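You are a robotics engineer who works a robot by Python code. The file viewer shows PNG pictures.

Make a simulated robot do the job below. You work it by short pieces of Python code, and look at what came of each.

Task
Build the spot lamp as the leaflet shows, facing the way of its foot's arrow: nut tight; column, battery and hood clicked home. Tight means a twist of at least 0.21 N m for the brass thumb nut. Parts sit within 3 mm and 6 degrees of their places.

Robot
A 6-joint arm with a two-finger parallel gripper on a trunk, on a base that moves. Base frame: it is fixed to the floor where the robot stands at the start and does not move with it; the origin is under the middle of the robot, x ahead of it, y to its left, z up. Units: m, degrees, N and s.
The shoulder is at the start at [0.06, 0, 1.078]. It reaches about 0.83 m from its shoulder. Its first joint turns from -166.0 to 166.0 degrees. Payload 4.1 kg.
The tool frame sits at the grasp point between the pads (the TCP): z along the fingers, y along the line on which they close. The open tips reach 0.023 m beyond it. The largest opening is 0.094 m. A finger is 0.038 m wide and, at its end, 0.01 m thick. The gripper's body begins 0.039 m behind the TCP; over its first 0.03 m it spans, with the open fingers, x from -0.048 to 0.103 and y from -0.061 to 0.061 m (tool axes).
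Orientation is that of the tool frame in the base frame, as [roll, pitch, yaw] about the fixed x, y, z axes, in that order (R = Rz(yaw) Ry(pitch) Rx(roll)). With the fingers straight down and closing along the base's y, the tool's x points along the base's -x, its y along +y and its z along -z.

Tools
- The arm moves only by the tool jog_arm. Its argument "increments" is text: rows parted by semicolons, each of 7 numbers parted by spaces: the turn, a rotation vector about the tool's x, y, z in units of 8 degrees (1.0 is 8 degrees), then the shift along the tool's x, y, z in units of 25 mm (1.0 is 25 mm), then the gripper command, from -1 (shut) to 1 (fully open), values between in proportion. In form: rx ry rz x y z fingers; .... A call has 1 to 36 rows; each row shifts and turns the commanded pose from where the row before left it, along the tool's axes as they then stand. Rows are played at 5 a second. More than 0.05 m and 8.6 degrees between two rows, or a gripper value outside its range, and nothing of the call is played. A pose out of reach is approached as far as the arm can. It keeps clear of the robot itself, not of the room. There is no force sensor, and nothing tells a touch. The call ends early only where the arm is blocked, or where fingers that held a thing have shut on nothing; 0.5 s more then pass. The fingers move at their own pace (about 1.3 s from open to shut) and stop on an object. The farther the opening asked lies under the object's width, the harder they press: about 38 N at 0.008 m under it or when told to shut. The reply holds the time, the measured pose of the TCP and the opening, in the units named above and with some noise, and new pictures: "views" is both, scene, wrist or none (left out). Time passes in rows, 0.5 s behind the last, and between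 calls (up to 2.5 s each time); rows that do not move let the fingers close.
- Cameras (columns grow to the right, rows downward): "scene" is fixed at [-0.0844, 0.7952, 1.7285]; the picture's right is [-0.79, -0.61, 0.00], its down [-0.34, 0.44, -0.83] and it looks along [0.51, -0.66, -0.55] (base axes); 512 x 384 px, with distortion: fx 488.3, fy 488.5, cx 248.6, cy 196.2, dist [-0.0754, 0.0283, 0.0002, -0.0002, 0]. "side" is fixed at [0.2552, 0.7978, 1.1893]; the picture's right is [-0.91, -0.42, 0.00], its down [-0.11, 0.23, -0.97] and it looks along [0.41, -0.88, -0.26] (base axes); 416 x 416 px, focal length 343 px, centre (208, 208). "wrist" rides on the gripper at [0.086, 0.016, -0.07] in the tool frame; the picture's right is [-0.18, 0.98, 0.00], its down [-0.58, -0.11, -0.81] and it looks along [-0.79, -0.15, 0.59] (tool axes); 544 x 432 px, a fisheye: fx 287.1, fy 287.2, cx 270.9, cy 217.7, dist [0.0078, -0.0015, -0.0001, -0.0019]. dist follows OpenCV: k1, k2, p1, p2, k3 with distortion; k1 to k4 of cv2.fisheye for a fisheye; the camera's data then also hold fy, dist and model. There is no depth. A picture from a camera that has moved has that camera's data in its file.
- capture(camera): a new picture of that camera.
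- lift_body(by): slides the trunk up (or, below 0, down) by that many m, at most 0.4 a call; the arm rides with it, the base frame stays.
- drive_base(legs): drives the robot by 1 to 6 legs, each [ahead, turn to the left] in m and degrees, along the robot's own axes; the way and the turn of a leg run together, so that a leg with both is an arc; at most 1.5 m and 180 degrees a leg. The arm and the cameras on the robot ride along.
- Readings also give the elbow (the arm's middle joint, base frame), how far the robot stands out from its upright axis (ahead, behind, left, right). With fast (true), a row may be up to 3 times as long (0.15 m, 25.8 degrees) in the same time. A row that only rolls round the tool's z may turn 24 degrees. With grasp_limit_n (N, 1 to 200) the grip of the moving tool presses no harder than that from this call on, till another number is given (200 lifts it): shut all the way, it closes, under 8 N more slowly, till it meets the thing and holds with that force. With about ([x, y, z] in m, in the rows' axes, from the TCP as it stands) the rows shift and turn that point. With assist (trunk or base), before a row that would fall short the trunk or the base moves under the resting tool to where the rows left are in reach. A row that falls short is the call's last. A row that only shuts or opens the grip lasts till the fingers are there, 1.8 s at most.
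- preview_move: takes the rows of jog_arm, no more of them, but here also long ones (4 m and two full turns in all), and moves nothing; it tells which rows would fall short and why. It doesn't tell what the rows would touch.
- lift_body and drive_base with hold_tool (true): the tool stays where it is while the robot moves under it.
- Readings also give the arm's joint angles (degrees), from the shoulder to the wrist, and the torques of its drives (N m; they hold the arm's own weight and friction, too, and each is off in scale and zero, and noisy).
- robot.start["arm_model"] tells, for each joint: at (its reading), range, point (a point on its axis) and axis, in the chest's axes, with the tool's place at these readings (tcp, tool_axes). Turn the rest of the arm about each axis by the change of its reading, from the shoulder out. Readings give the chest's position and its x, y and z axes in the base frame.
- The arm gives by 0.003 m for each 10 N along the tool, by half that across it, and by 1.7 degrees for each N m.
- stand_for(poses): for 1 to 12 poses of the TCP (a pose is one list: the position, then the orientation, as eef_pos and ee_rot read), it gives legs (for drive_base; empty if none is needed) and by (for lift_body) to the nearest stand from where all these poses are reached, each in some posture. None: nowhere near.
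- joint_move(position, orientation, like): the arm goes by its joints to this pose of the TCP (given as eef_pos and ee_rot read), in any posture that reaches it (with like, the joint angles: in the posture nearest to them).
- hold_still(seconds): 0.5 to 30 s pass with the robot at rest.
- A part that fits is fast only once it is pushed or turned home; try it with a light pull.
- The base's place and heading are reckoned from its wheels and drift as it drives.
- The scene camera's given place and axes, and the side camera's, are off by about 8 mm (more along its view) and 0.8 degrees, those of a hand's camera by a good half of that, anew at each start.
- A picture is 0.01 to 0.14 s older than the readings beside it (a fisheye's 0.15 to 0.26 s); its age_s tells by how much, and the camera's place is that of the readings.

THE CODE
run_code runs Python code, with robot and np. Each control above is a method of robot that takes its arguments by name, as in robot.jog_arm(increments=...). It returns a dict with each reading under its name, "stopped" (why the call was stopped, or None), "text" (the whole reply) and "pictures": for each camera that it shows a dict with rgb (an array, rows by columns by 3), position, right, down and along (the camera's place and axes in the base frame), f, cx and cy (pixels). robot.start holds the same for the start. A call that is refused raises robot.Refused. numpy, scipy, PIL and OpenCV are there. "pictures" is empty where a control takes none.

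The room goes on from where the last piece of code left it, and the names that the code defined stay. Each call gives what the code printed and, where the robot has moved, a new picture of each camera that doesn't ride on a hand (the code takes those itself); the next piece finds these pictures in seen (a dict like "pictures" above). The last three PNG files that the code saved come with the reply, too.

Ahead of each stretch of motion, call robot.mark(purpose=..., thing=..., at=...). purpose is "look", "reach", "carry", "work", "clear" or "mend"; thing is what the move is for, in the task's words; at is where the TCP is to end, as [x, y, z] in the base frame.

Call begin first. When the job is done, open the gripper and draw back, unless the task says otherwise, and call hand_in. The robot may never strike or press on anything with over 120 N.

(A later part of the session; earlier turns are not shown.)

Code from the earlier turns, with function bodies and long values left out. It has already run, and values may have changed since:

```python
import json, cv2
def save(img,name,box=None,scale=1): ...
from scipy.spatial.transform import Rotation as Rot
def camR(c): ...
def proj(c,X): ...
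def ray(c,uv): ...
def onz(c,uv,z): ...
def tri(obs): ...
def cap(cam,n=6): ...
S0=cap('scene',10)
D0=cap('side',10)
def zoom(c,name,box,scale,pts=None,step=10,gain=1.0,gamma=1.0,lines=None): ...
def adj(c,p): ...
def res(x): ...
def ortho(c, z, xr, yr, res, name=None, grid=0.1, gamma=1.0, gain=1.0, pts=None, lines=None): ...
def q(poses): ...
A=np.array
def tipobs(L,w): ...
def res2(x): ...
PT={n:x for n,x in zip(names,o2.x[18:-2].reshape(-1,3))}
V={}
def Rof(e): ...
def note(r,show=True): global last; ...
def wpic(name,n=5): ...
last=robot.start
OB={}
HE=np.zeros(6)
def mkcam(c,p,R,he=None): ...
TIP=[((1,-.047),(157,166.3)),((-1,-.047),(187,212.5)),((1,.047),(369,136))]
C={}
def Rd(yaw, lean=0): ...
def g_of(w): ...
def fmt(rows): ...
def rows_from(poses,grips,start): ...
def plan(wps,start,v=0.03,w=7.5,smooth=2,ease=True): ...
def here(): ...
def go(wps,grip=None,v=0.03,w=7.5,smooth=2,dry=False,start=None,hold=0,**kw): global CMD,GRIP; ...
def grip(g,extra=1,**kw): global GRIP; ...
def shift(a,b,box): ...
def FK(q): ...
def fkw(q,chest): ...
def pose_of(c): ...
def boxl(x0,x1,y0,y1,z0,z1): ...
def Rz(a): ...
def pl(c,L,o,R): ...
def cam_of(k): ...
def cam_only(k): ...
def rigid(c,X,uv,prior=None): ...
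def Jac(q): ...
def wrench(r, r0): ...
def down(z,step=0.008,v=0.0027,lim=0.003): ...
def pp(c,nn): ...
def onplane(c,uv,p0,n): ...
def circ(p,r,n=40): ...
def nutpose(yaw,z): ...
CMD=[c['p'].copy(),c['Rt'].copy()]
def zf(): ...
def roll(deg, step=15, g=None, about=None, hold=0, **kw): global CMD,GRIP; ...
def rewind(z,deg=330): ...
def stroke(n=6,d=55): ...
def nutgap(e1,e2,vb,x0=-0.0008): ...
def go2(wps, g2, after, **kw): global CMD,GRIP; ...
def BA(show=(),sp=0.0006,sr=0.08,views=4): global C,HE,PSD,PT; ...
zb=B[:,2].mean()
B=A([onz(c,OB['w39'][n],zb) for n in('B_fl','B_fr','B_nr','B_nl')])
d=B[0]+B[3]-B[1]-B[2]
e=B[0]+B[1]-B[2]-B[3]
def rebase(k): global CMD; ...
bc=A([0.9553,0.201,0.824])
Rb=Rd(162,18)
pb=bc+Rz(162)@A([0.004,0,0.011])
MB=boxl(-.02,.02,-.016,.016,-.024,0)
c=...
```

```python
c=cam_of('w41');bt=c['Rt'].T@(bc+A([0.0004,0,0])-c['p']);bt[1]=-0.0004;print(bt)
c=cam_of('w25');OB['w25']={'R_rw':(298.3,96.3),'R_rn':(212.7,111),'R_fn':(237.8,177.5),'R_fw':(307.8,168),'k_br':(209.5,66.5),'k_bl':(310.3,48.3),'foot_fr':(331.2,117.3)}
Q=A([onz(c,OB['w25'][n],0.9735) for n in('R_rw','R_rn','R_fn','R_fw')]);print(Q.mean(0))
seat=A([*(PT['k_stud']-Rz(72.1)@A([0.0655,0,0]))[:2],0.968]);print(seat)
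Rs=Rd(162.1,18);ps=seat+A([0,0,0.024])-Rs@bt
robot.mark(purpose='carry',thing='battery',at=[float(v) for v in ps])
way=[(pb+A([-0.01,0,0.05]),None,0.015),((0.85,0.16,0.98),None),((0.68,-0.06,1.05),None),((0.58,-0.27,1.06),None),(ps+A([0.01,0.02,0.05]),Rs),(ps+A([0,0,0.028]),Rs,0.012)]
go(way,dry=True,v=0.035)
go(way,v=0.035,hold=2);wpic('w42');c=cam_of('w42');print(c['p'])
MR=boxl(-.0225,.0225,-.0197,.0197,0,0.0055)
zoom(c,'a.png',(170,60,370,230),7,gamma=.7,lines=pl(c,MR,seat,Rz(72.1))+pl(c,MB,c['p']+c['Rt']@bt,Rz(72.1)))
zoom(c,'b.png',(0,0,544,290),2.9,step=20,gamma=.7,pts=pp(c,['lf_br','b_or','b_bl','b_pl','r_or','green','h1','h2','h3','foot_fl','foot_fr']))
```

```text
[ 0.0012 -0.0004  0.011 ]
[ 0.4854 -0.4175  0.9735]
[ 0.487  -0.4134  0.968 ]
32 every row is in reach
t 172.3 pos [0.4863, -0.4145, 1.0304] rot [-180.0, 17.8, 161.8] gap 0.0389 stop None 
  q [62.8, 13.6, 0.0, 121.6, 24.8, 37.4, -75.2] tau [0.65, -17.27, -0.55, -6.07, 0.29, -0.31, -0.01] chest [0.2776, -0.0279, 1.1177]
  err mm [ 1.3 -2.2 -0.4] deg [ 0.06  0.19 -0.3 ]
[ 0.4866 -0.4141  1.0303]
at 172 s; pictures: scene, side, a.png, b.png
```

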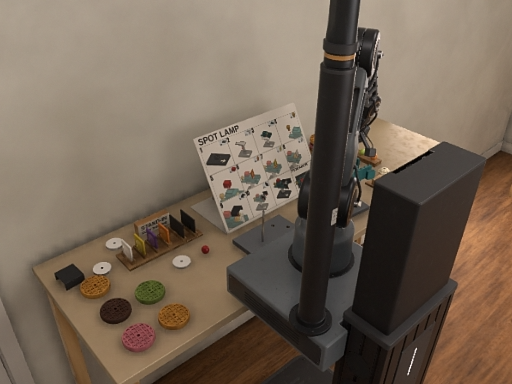

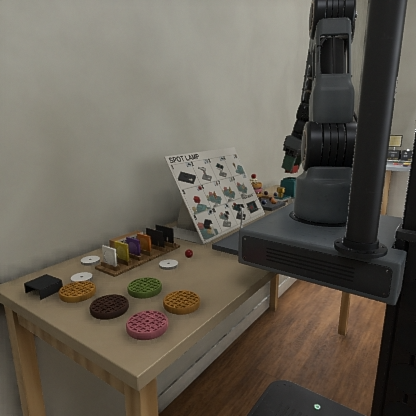

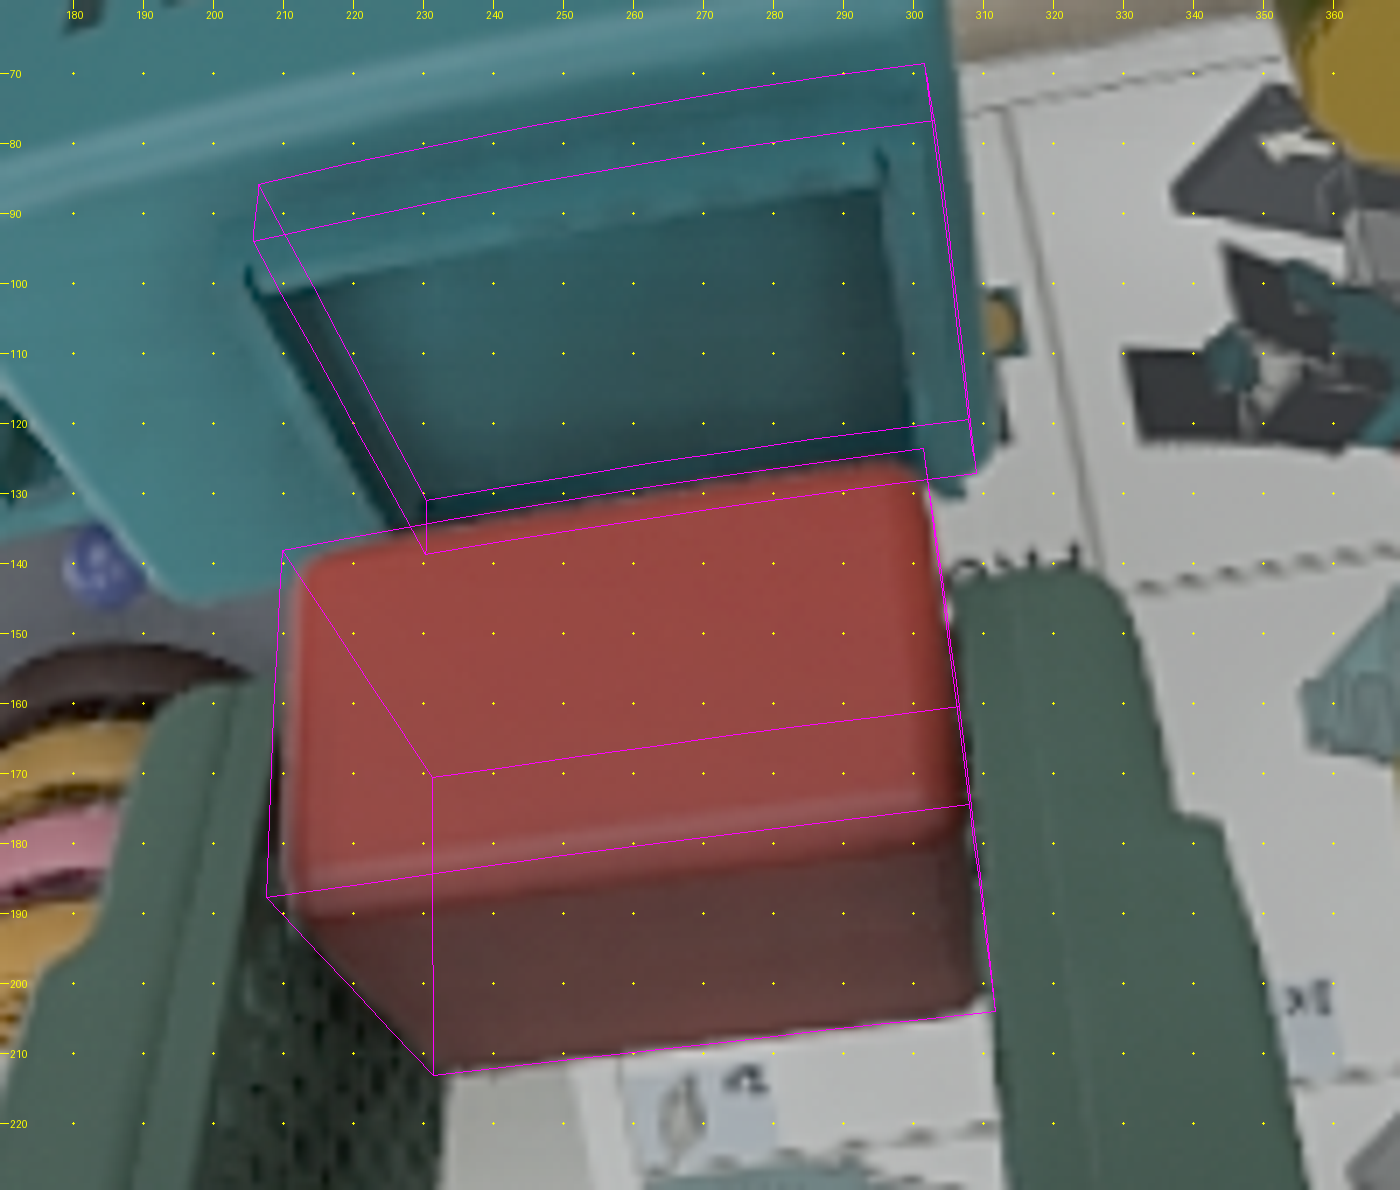

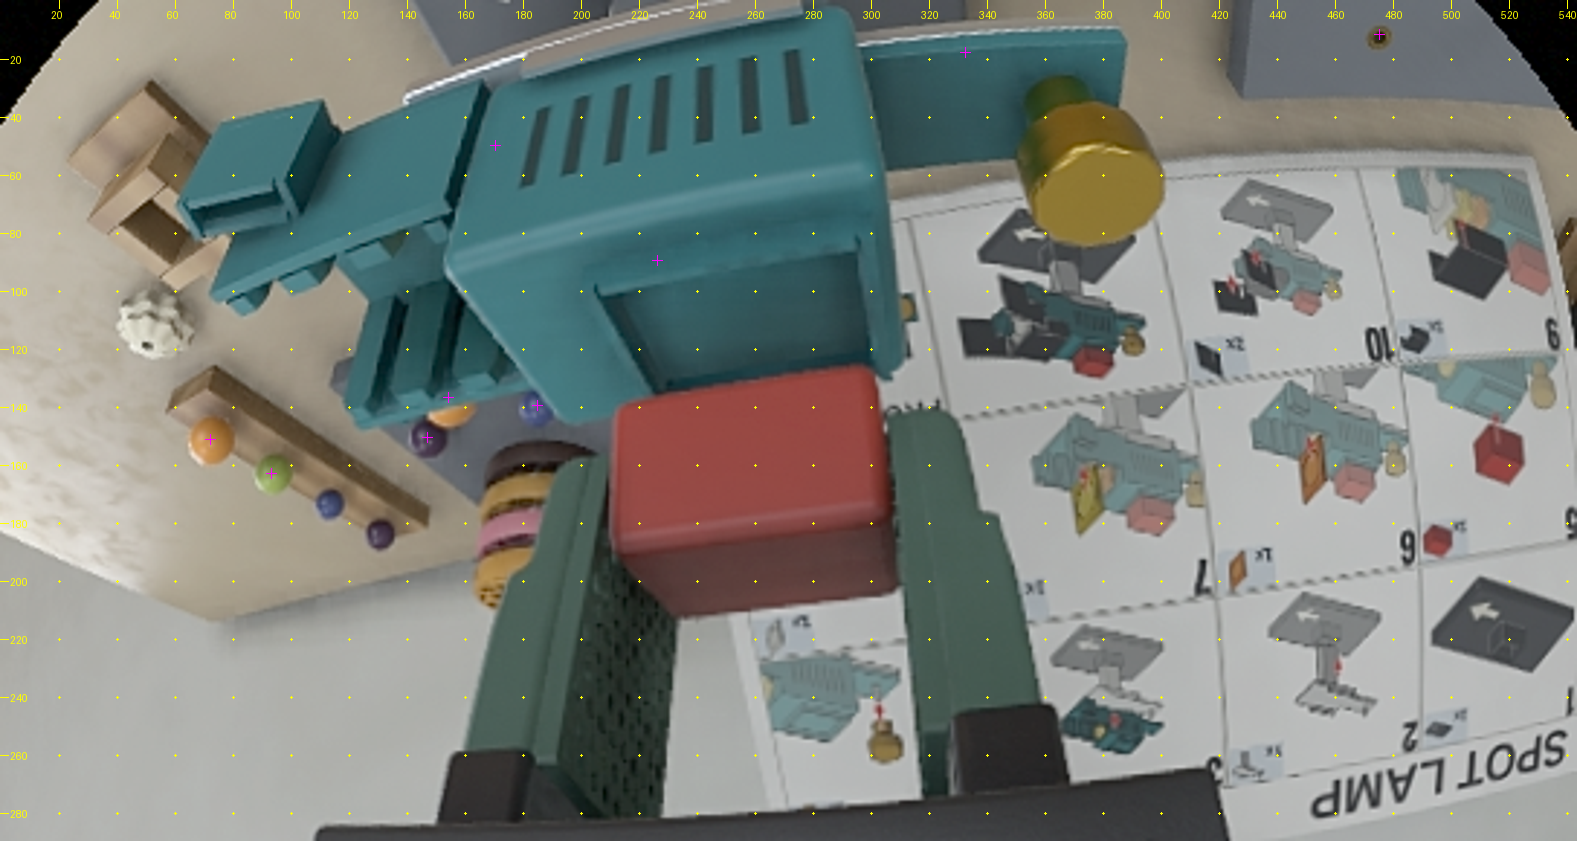

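```python
def enh(c,box,ch=1,lo=2,hi=98):
    g=c['rgb'][...,ch].astype(np.float32);s=g[box[1]:box[3],box[0]:box[2]];a,b=np.percentile(s,[lo,hi])
    g=g+1.2*(g-cv2.GaussianBlur(g,(0,0),5));g=np.clip((g-a)/(b-a),0,1)*255
    return np.repeat(g[...,None],3,2).astype(np.uint8)
def ez(c,name,box,scale,lo=2,hi=90,**kw): zoom(enh(c,box,1,lo,hi),name,box,scale,**kw)
ez(V['w42'],'a.png',(190,65,320,145),11);ez(V['w29'],'b.png',(225,0,450,160),6.5);ez(V['w37'],'c.png',(0,40,240,240),5.5,hi=95)
```

```text
at 172 s; pictures: a.png, b.png, c.png
```

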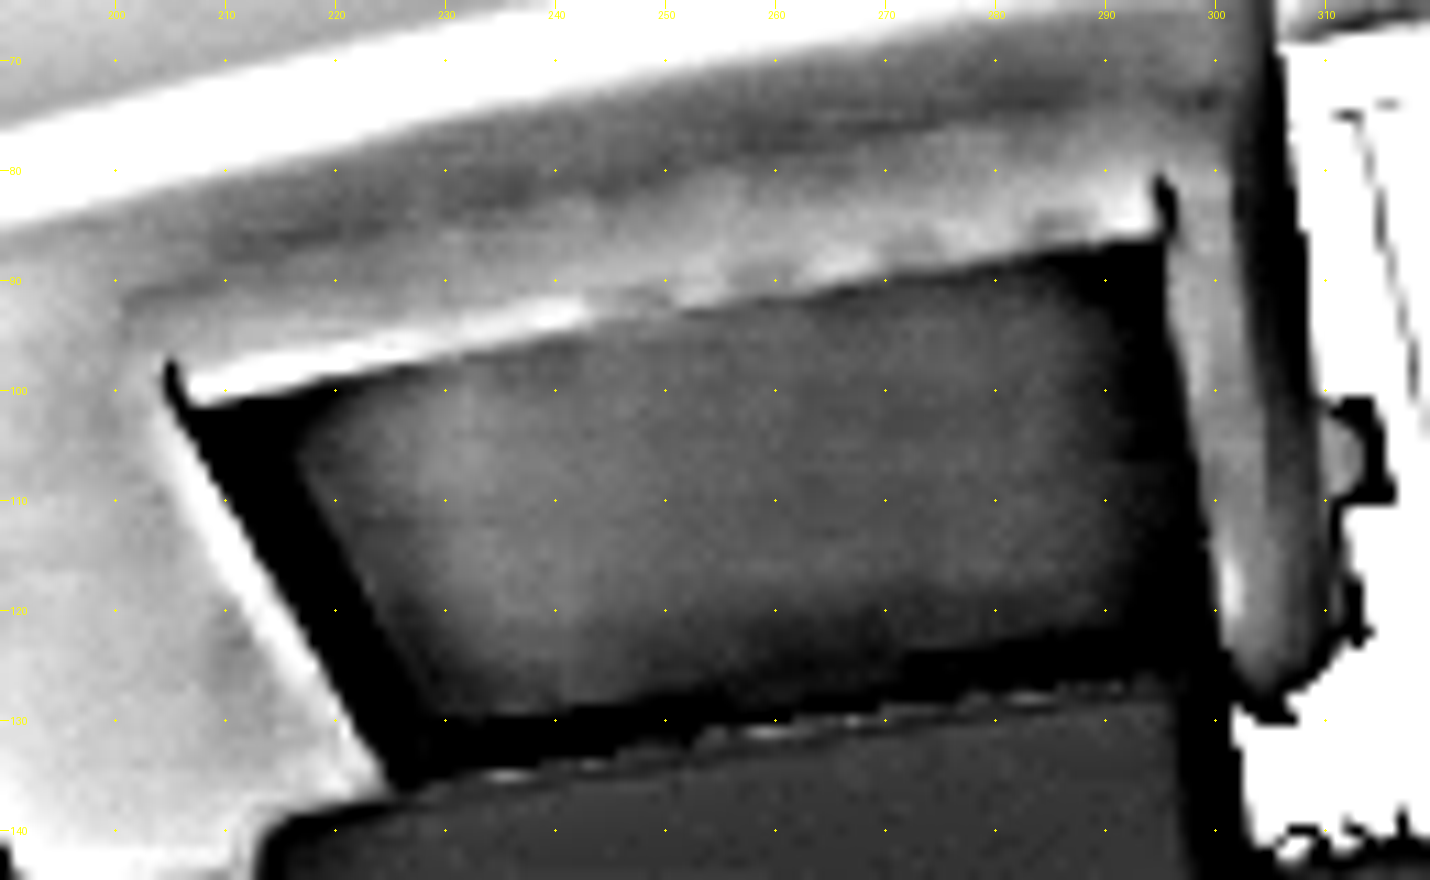

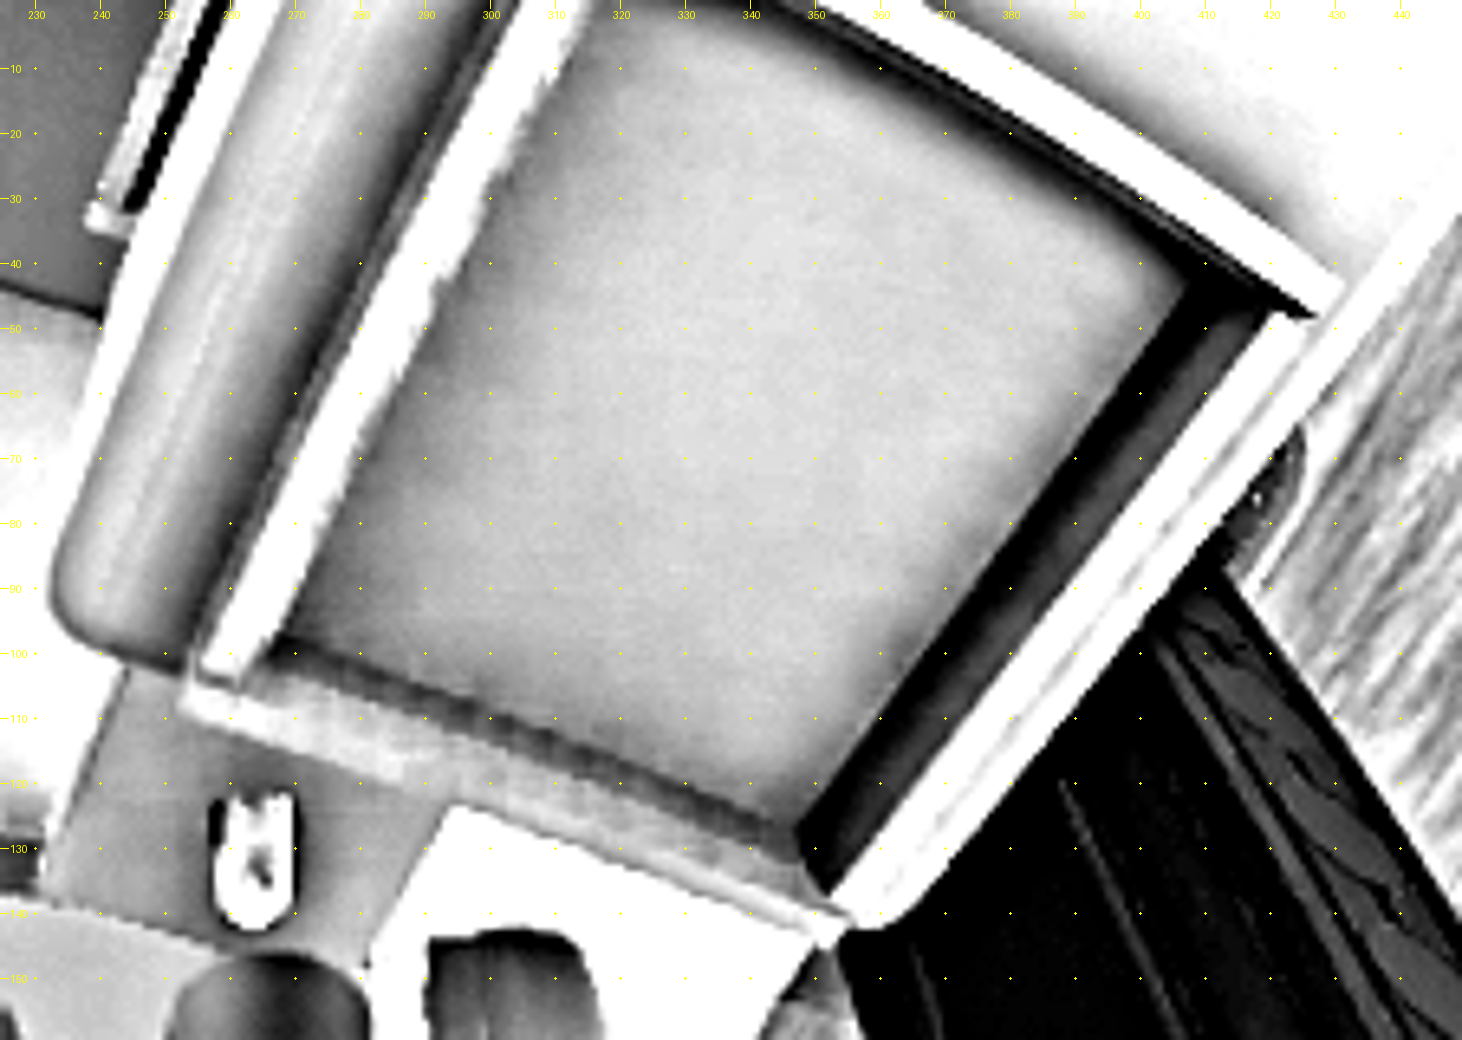

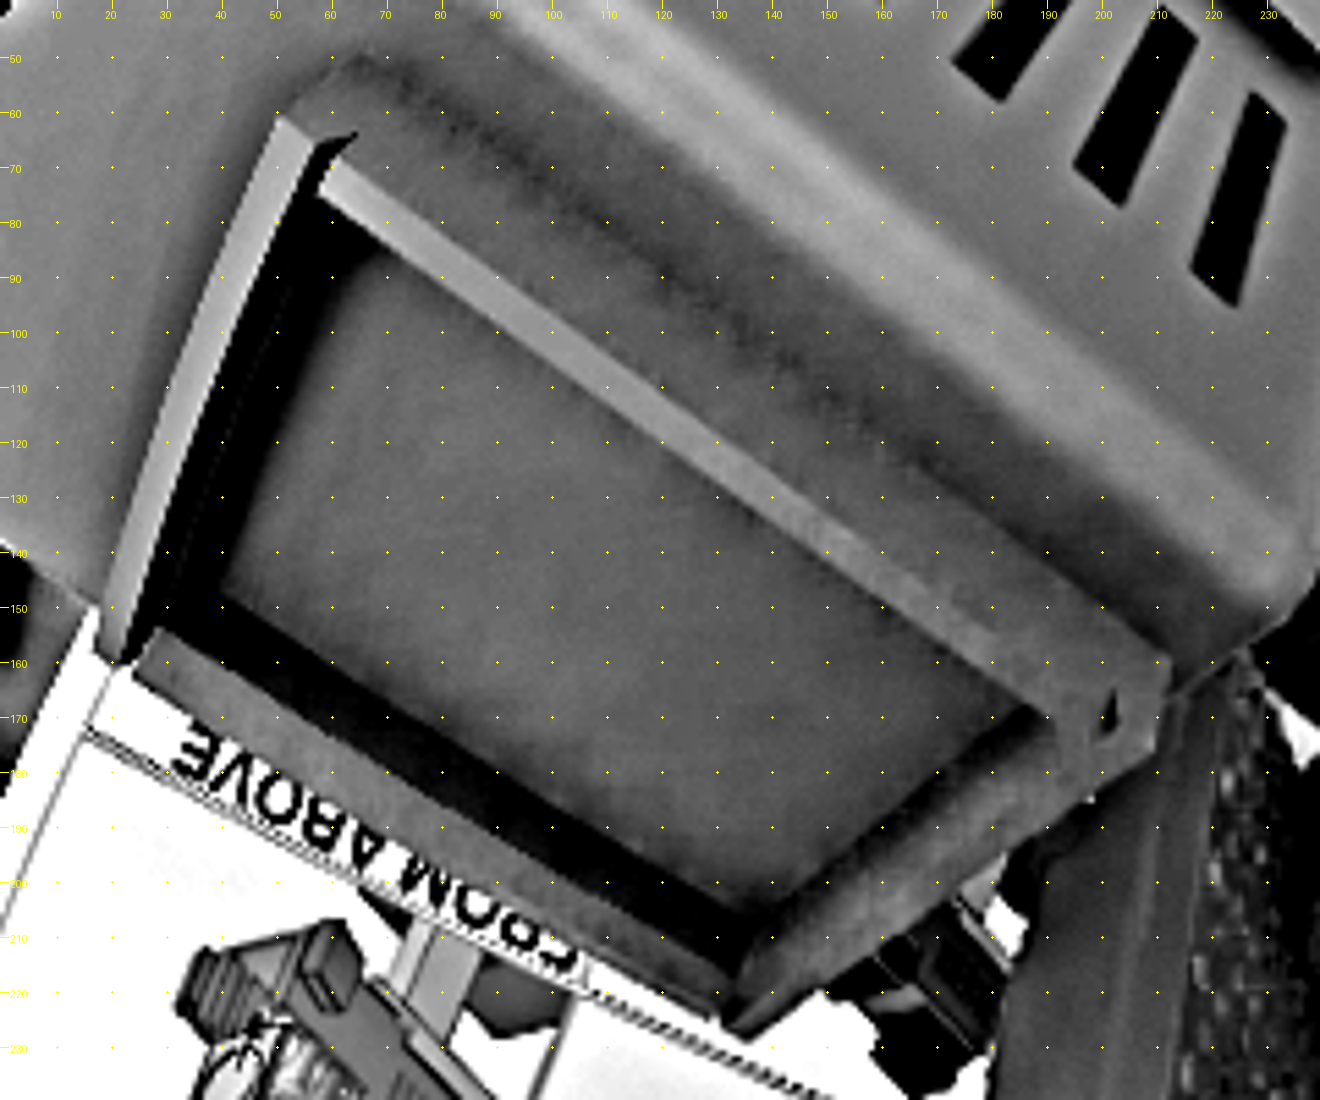

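```python
OB['w29'].update({'R_rw':(252,108.7),'R_rn':(352,145.5),'R_fn':(431.7,43),'Ri_fn':(420,47.5),'Ri_rn':(352,137)})
OB['w37']={'R_rw':(135.5,229),'R_rn':(209.5,176),'R_fn':(50,60.5),'R_fw':(16.3,157.5),'Ri_fn':(57.5,75),'h1':(381.3,165.4),'h2':(338.2,166.5),'cherry':(375.6,263.8),'k_br':(255.2,48.8)}
OB['w42']={'R_rw':(307.3,130.2),'Ri_fn':(207,101.8),'Ri_rn':(294.5,86.3),'h3':(475,12.6),'r_or':(72.3,151.4),'green':(93.7,163),'r_bl':(113,173.5),'r_pl':(130.7,184)}
BA(show=['R','k_'],views=6)
Q=A([PT[n] for n in('R_rw','R_rn','R_fn','R_fw')]);d=Q[0]+Q[1]-Q[2]-Q[3];print(Q.mean(0),np.degrees(np.arctan2(d[1],d[0])),np.linalg.norm(d)/2)
zoom(V['w42'],'a.png',(50,20,200,155),8.5,gain=1.5,gamma=.9);zoom(V['w25'],'b.png',(228,160,350,235),12,gain=1.3,gamma=.9,step=5)
```

```text
cost 107.0438260427197 2.2939803752415472e-08 HE [ 0.1298 -0.2936 -0.255 ] [ 0.0096  0.0056 -0.    ]
w29 [ 0.06 -0.02 -0.07] [-0.5 -0.8  0.2]
w38 [ 0.01  0.02 -0.02] [-0.1 -0.2 -0.2]
w39 [ 0.01 -0.    0.01] [0.3 0.6 0.2]
w25 [0.01 0.01 0.01] [ 0.1  0.7 -0.6]
w37 [0.01 0.01 0.05] [ 0.4 -0.   0.3]
w42 [-0.02  0.03 -0.02] [-0.4  0.4 -0.2]
k_br [ 0.4625 -0.3845  0.9131] [0.3 0.3 1. ] {'w16': 0.5, 'w17': 0.7, 'w25': 1.2, 'w37': 0.3}
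k_bl [ 0.5232 -0.4052  0.9116] [0.3 0.8 1.4] {'w16': 0.2, 'w17': 0.3, 'w25': 0.9}
k_fl [ 0.496  -0.4889  0.9137] [0.5 2.1 1.5] {'w16': 0.0, 'w17': 0.1}
k_fr [ 0.4371 -0.4664  0.9154] [0.9 1.3 1.2] {'w16': 0.3, 'w17': 0.5}
k_stud [ 0.5069 -0.351   0.9313] [0.3 0.3 1. ] {'w16': 0.2, 'w17': 0.8, 'w26': 0.0, 'w29': 0.3}
R_rw [ 0.5125 -0.3989  0.9753] [0.3 0.3 0.9] {'w29': 0.6, 'w25': 1.2, 'w37': 0.2, 'w42': 0.6}
R_rn [ 0.4749 -0.3869  0.9757] [0.3 0.3 0.9] {'w29': 0.4, 'w25': 0.5, 'w37': 0.1}
R_fn [ 0.4605 -0.4318  0.9758] [0.3 0.3 0.9] {'w29': 0.5, 'w25': 1.5, 'w37': 0.2}
Ri_fn [ 0.4636 -0.4294  0.9756] [0.3 0.3 0.9] {'w29': 0.4, 'w37': 0.2, 'w42': 0.5}
Ri_rn [ 0.4762 -0.3907  0.9757] [0.3 0.3 0.9] {'w29': 0.2, 'w42': 0.3}
R_fw [ 0.4984 -0.4438  0.975 ] [0.3 0.4 1. ] {'w25': 0.6, 'w37': 0.3}
[ 0.4866 -0.4153  0.9754] 72.37337196329399 0.04714715214717088
at 172 s; pictures: a.png, b.png
```

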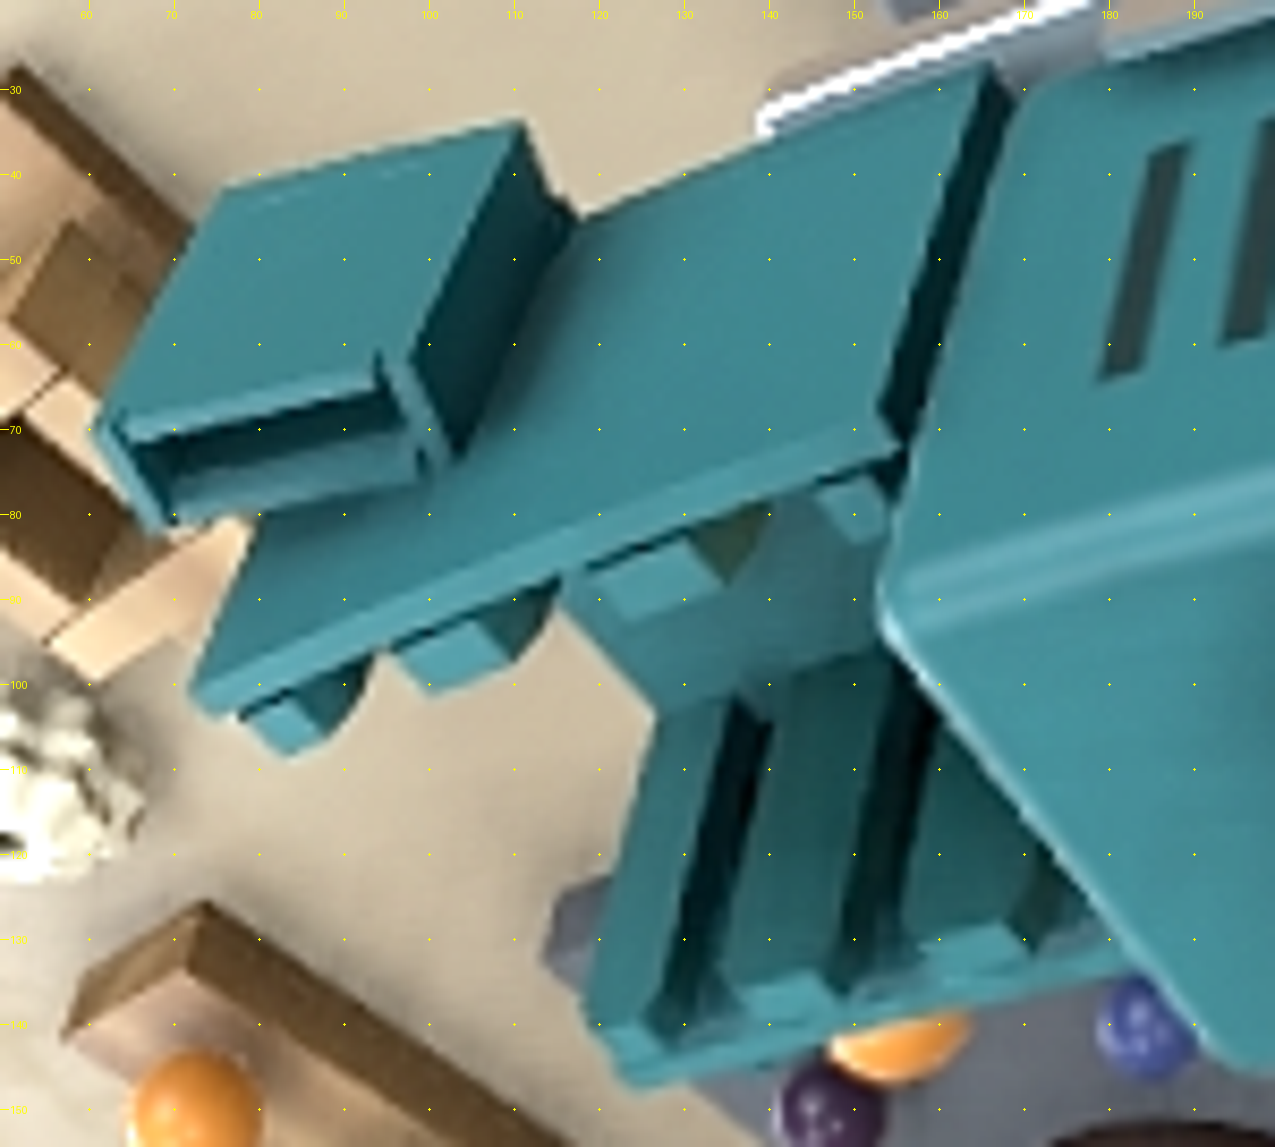

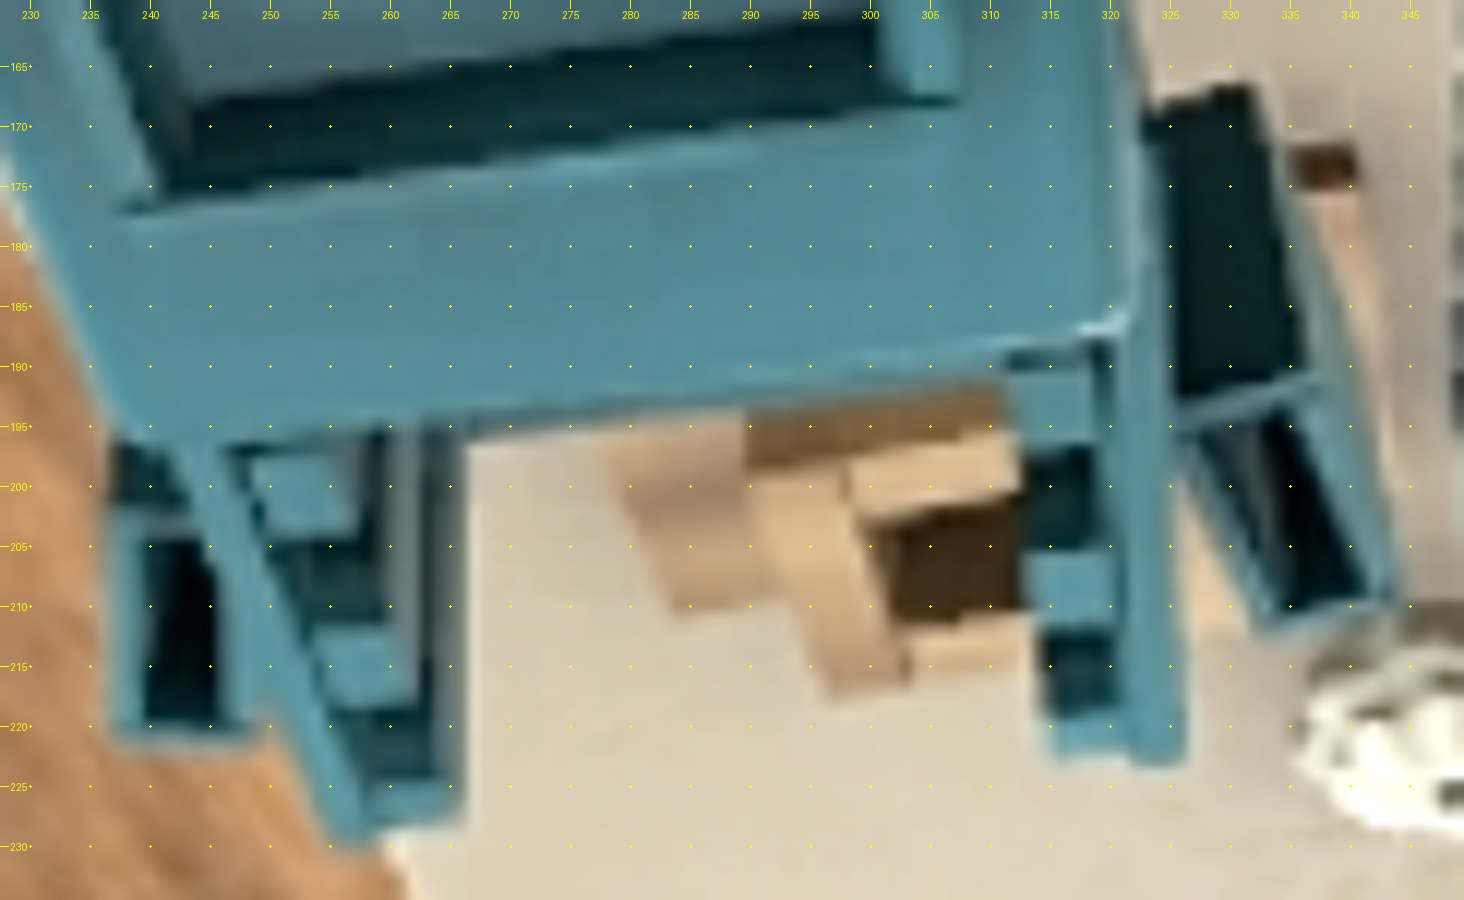

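```python
ct=mkcam(V['w0'],np.zeros(3),np.eye(3))
c=C['w39'];zb=np.mean([PT[n][2] for n in('B_fl','B_fr','B_nr','B_nl')]);bc=np.mean([onz(c,OB['w39'][n],zb) for n in('B_fl','B_fr','B_nr','B_nl')],0)
c=cam_of('w41');bt=c['Rt'].T@(bc+A([0.0006,0,0])-c['p']);bt[1]=-0.0002;print(bc,bt)
seat=A([0.4866,-0.4153,0.969]);Rs=Rd(162.4,18);ps=seat+A([0,0,0.024])-Rs@bt;print(ps)
rebase('w42')
go([(ps+A([0,0,0.0105]),Rs)],v=0.006,hold=2);wpic('w43');c=cam_of('w43');print(c['p']-CMD[0]);r0=last
MR=boxl(-.0236,.0236,-.0198,.0198,0,0.0064)
zoom(c,'a.png',(170,80,340,220),8,gain=1.3,gamma=.8,lines=pl(c,MR,seat,Rz(72.4))+pl(c,MB,c['p']+c['Rt']@bt,Rz(72.4)),pts=pp(c,['Ri_fn','Ri_rn']))
```

```text
[0.9551 0.2011 0.8244] [ 0.0011 -0.0002  0.0106]
[ 0.4845 -0.4144  1.0034]
rebase [ 1.2 -1.4 -0.8]
t 173.9 pos [0.4839, -0.4157, 1.0134] rot [-179.8, 18.2, 162.8] gap 0.0389 stop None 
  q [63.5, 15.6, 0.0, 122.4, 27.3, 35.0, -79.6] tau [-0.32, -17.64, -0.6, -5.9, 0.18, -0.28, 0.05] chest [0.2775, -0.0279, 1.1177]
  err mm [-0.6 -1.3 -0.5] deg [-0.24 -0.13  0.34]
[-0.0009 -0.0009 -0.0002]
at 174 s; pictures: scene, side, a.png
```

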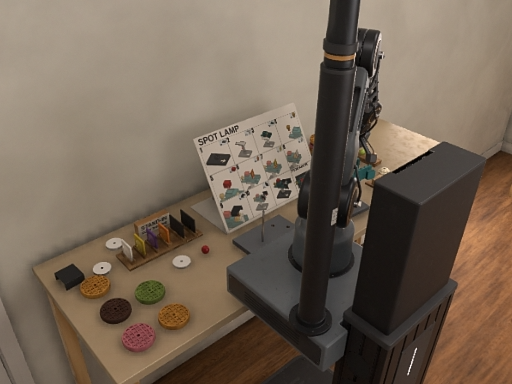

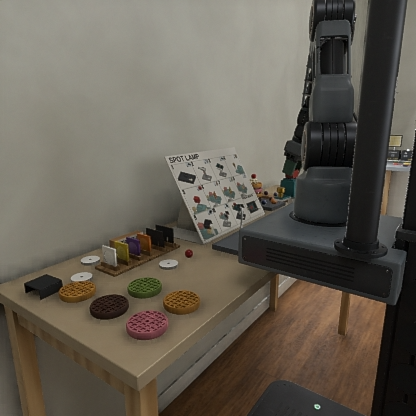

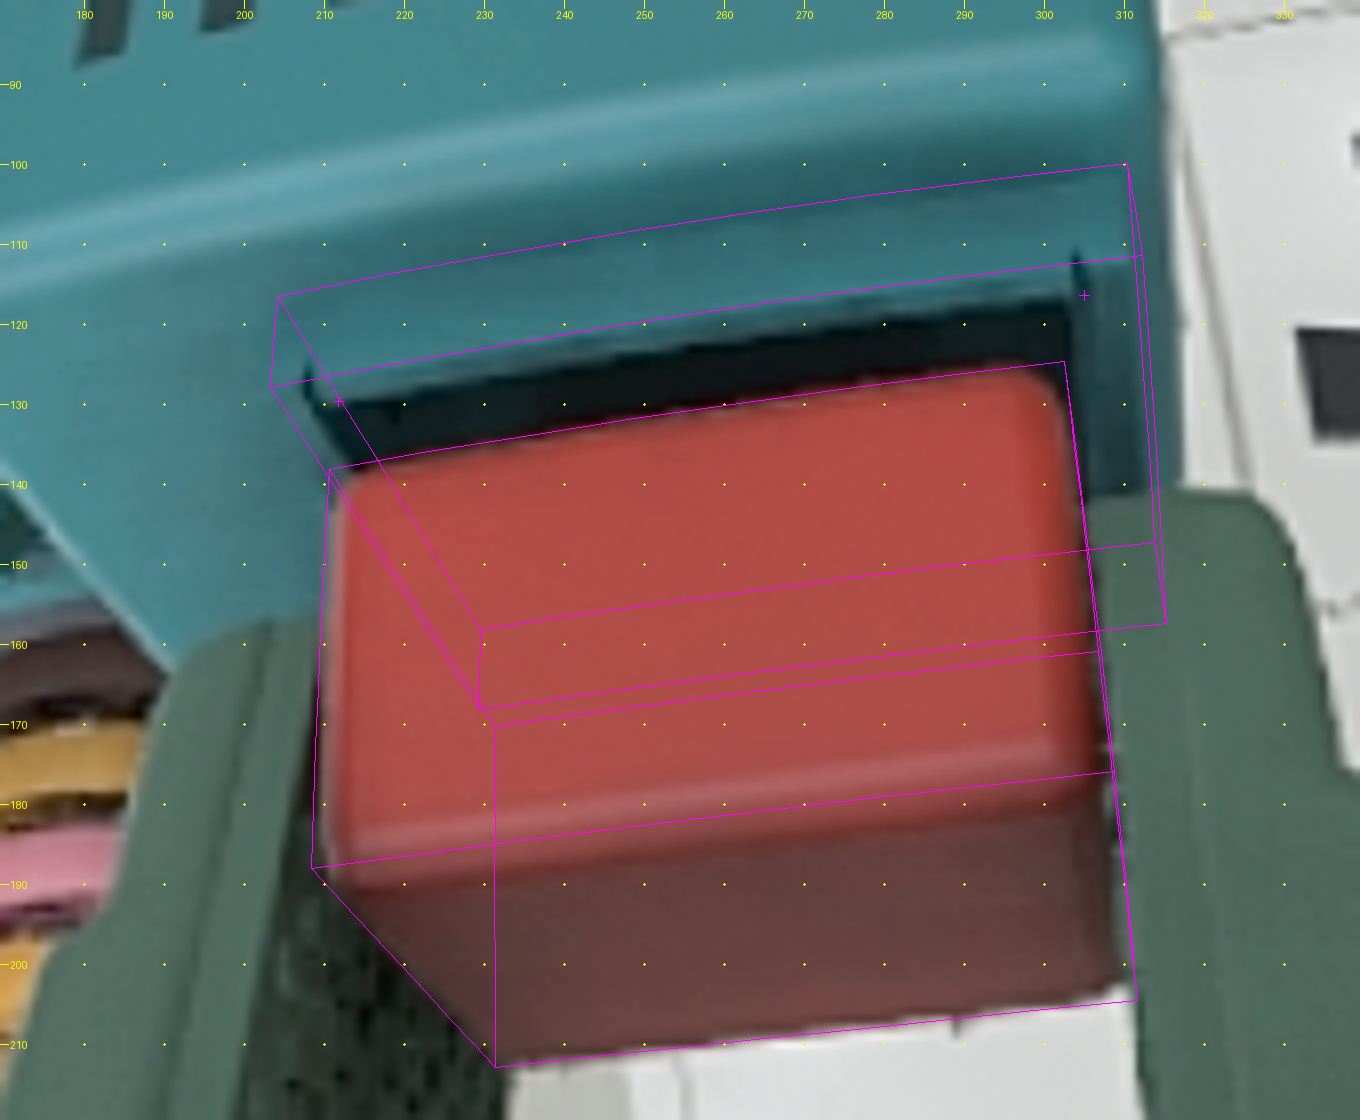

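```python
go([(ps+A([0.0007,0.0004,0.007]),Rd(162.2,17.9))],v=0.002,smooth=0)
robot.mark(purpose='work',thing='battery',at=[float(v) for v in ps])
down(ps[2]+0.0,step=0.0035,v=0.0018,lim=0.003)
down(ps[2]-0.009,step=0.003,v=0.0015,lim=0.006)
note(robot.hold_still(seconds=0.5));wpic('w44');c=cam_of('w44');print(c['p'])
zoom(c,'a.png',(170,80,340,220),8,gain=1.3,gamma=.8,lines=pl(c,MR,seat,Rz(72.4))+pl(c,MB,seat+A([0,0,.024]),Rz(72.4)),pts=pp(c,['Ri_fn','Ri_rn']))
zoom(c,'b.png',(170,80,340,220),8,gain=1.3,gamma=.8)
```

```text
t 174.6 pos [0.4861, -0.415, 1.0109] rot [-179.8, 18.2, 162.2] gap 0.0389 stop None 
  q [63.2, 16.0, 0.0, 122.7, 27.6, 34.1, -79.2] tau [0.1, -18.2, -0.6, -5.47, 0.28, -0.22, 0.03] chest [0.2776, -0.0279, 1.1177]
  err mm [ 0.9 -1.   0.5] deg [-0.27 -0.23 -0.06]
t 175.4 pos [0.4858, -0.4138, 1.007] rot [-179.8, 18.2, 162.3] gap 0.0389 stop None 
  q [63.2, 16.6, 0.0, 122.8, 28.1, 33.6, -79.8] tau [0.43, -18.32, -0.59, -5.32, 0.21, -0.27, 0.0] chest [0.2776, -0.0279, 1.1178]
  err mm [0.6 0.2 0.1] deg [-0.27 -0.23  0.04]
  F [-3.12  3.19  1.09 -0.54 -0.59 -0.06]
t 176.1 pos [0.486, -0.4158, 1.0058] rot [179.8, 18.1, 162.2] gap 0.0389 stop None 
  q [63.2, 17.0, 0.0, 122.4, 28.0, 33.9, -79.6] tau [1.34, -15.39, -0.62, -3.8, -0.01, -0.38, -0.03] chest [0.2775, -0.0276, 1.1178]
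  err mm [ 0.8 -1.8  2.4] deg [ 0.12 -0.25  0.06]
  F [-4.99  1.03 -6.44 -0.37 -0.94  0.06]
t 176.6 pos [0.4859, -0.4158, 1.0058] rot [179.9, 18.1, 162.2] gap 0.0389 stop None 
  q [63.3, 17.1, 0.0, 122.4, 28.1, 33.9, -79.7] tau [1.34, -9.88, -0.61, -2.49, -0.37, -0.41, -0.04] chest [0.2775, -0.0261, 1.1173]
  err mm [ 0.7 -1.8  5.4] deg [ 0.03 -0.22  0.03]
  F [ -2.58  -7.56 -19.32   0.93  -0.58   0.44]
t 177.4 pos [0.4859, -0.4157, 1.0058] rot [179.9, 18.1, 162.2] gap 0.0389 stop None 
  q [63.3, 17.1, 0.0, 122.3, 28.1, 33.9, -79.8] tau [1.86, -5.37, -0.64, -0.65, -0.83, -0.52, 0.01] chest [0.2775, -0.0257, 1.1172]
  err mm [ 0.7 -1.7  8.4] deg [ 0.03 -0.22  0.03]
  F [ -2.4  -12.27 -29.98   1.58  -0.22   0.56]
resists
t 177.9 pos [0.4859, -0.4158, 1.0058] rot [179.9, 18.1, 162.2] gap 0.0389 stop None 
  q [63.3, 17.1, 0.0, 122.3, 28.1, 33.9, -79.8] tau [1.82, -6.68, -0.61, -0.59, -0.74, -0.58, -0.02] chest [0.2775, -0.0257, 1.1171]
[ 0.4854 -0.4146  1.0051]
at 178 s; pictures: scene, side, a.png, b.png
```

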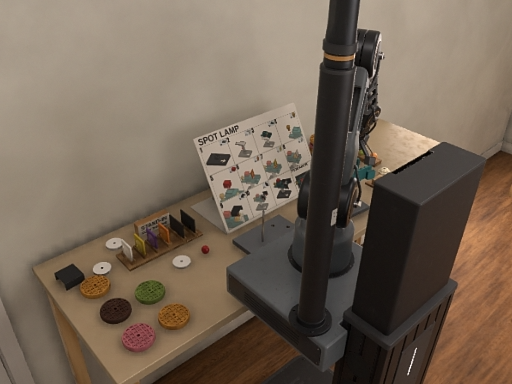

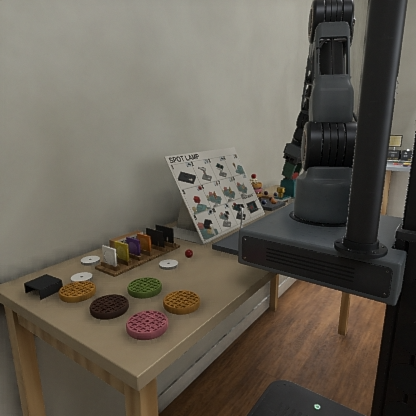

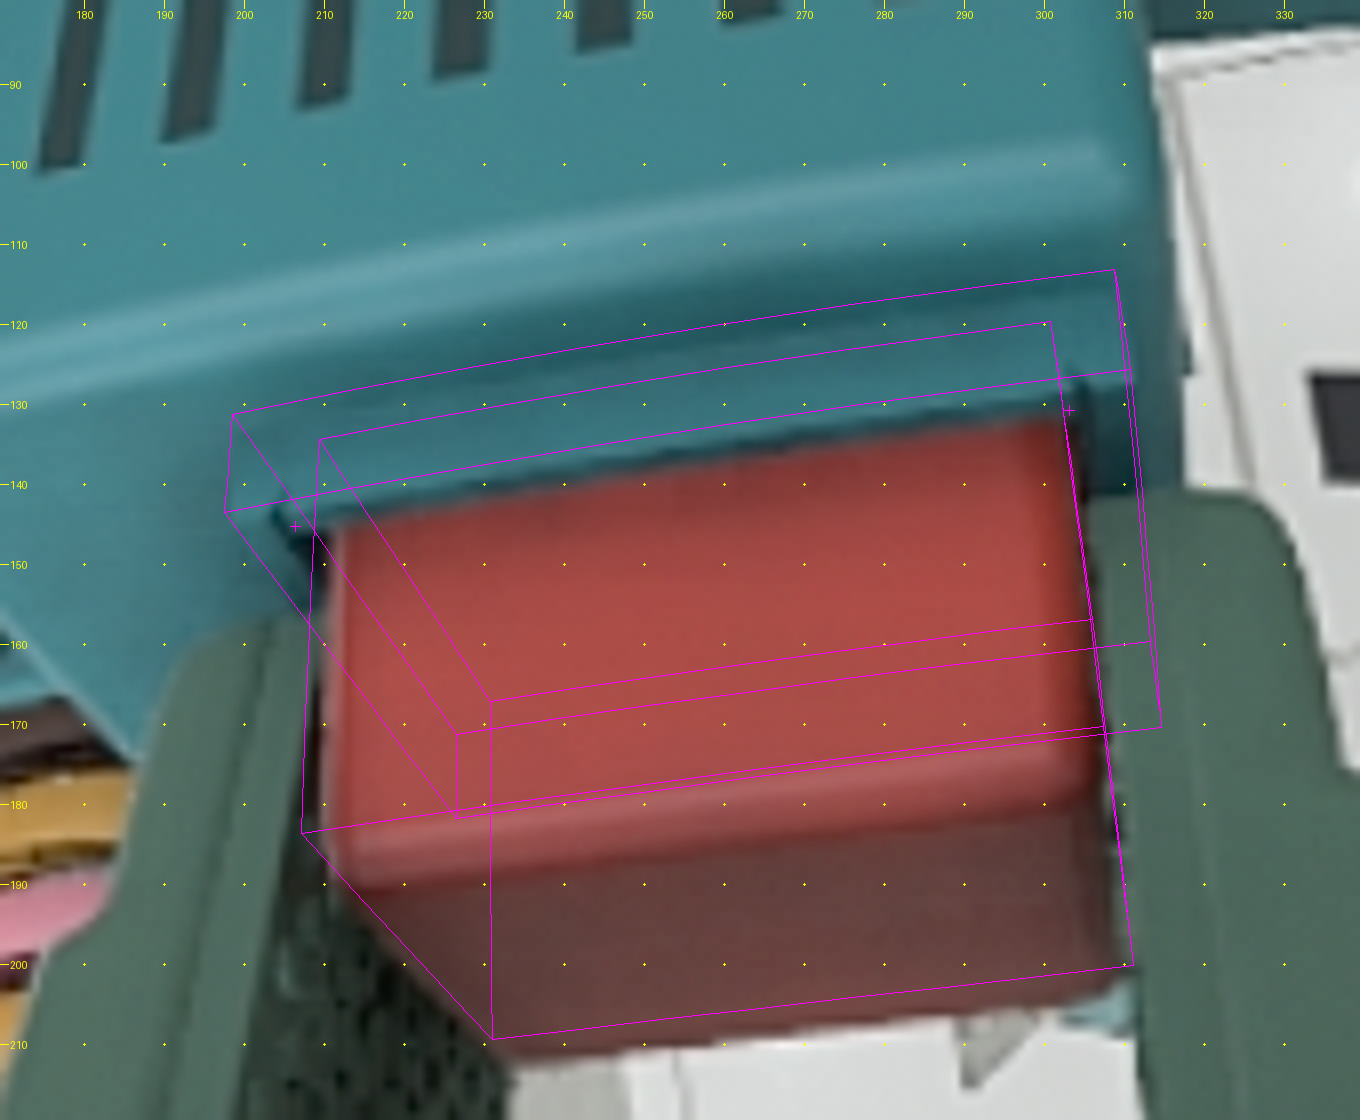

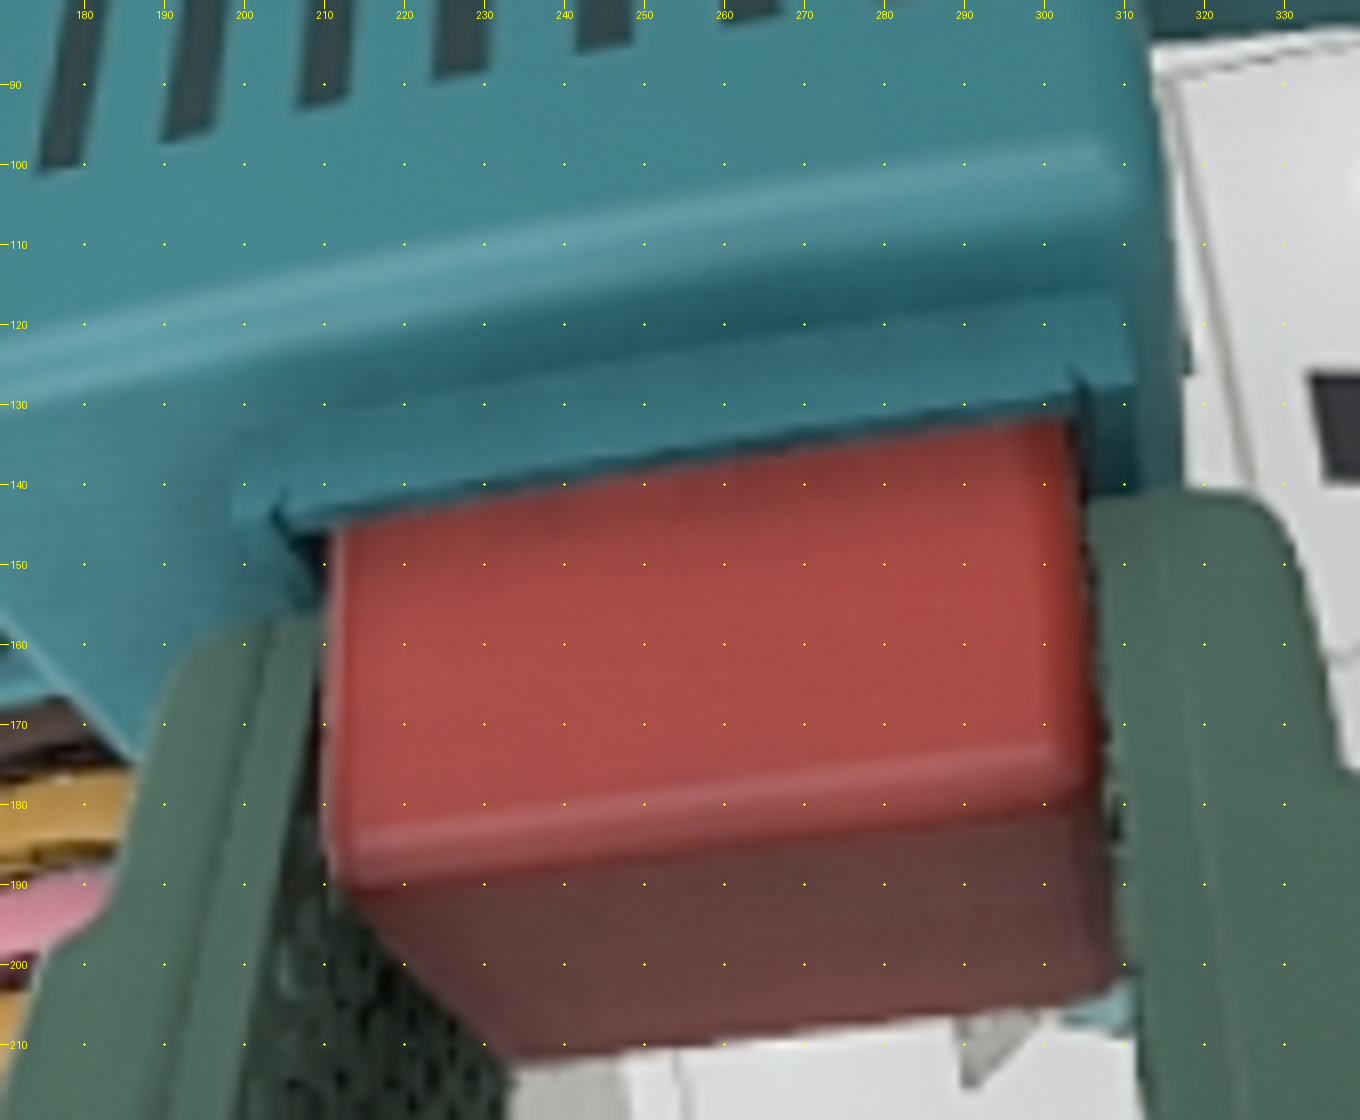

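```python
go([(A([*CMD[0][:2],1.0082]),None)],v=0.004,smooth=0,hold=2);print(wrench(last,r0),zf());c=wpic('w45')
print(shift(V['w44'],c,(160,60,290,105)),shift(V['w44'],c,(215,165,300,215)))
```

```text
t 179.0 pos [0.486, -0.4159, 1.0058] rot [179.8, 18.0, 162.2] gap 0.0389 stop None 
  q [63.2, 16.9, 0.0, 122.5, 27.8, 34.0, -79.5] tau [-0.26, -21.6, -0.55, -7.73, 0.7, -0.69, -0.02] chest [0.2758, -0.0274, 1.1168]
  err mm [ 0.8 -1.9 -2.4] deg [ 0.15 -0.15  0.06]
[-1.17  3.75  7.95 -1.05 -0.75 -0.18] [ 0.4839 -0.4147  1.0045]
(array([-0.01, -0.02], dtype=float32), 0.998) (array([-0.02,  0.04], dtype=float32), 0.999)
at 179 s; pictures: scene, side
```

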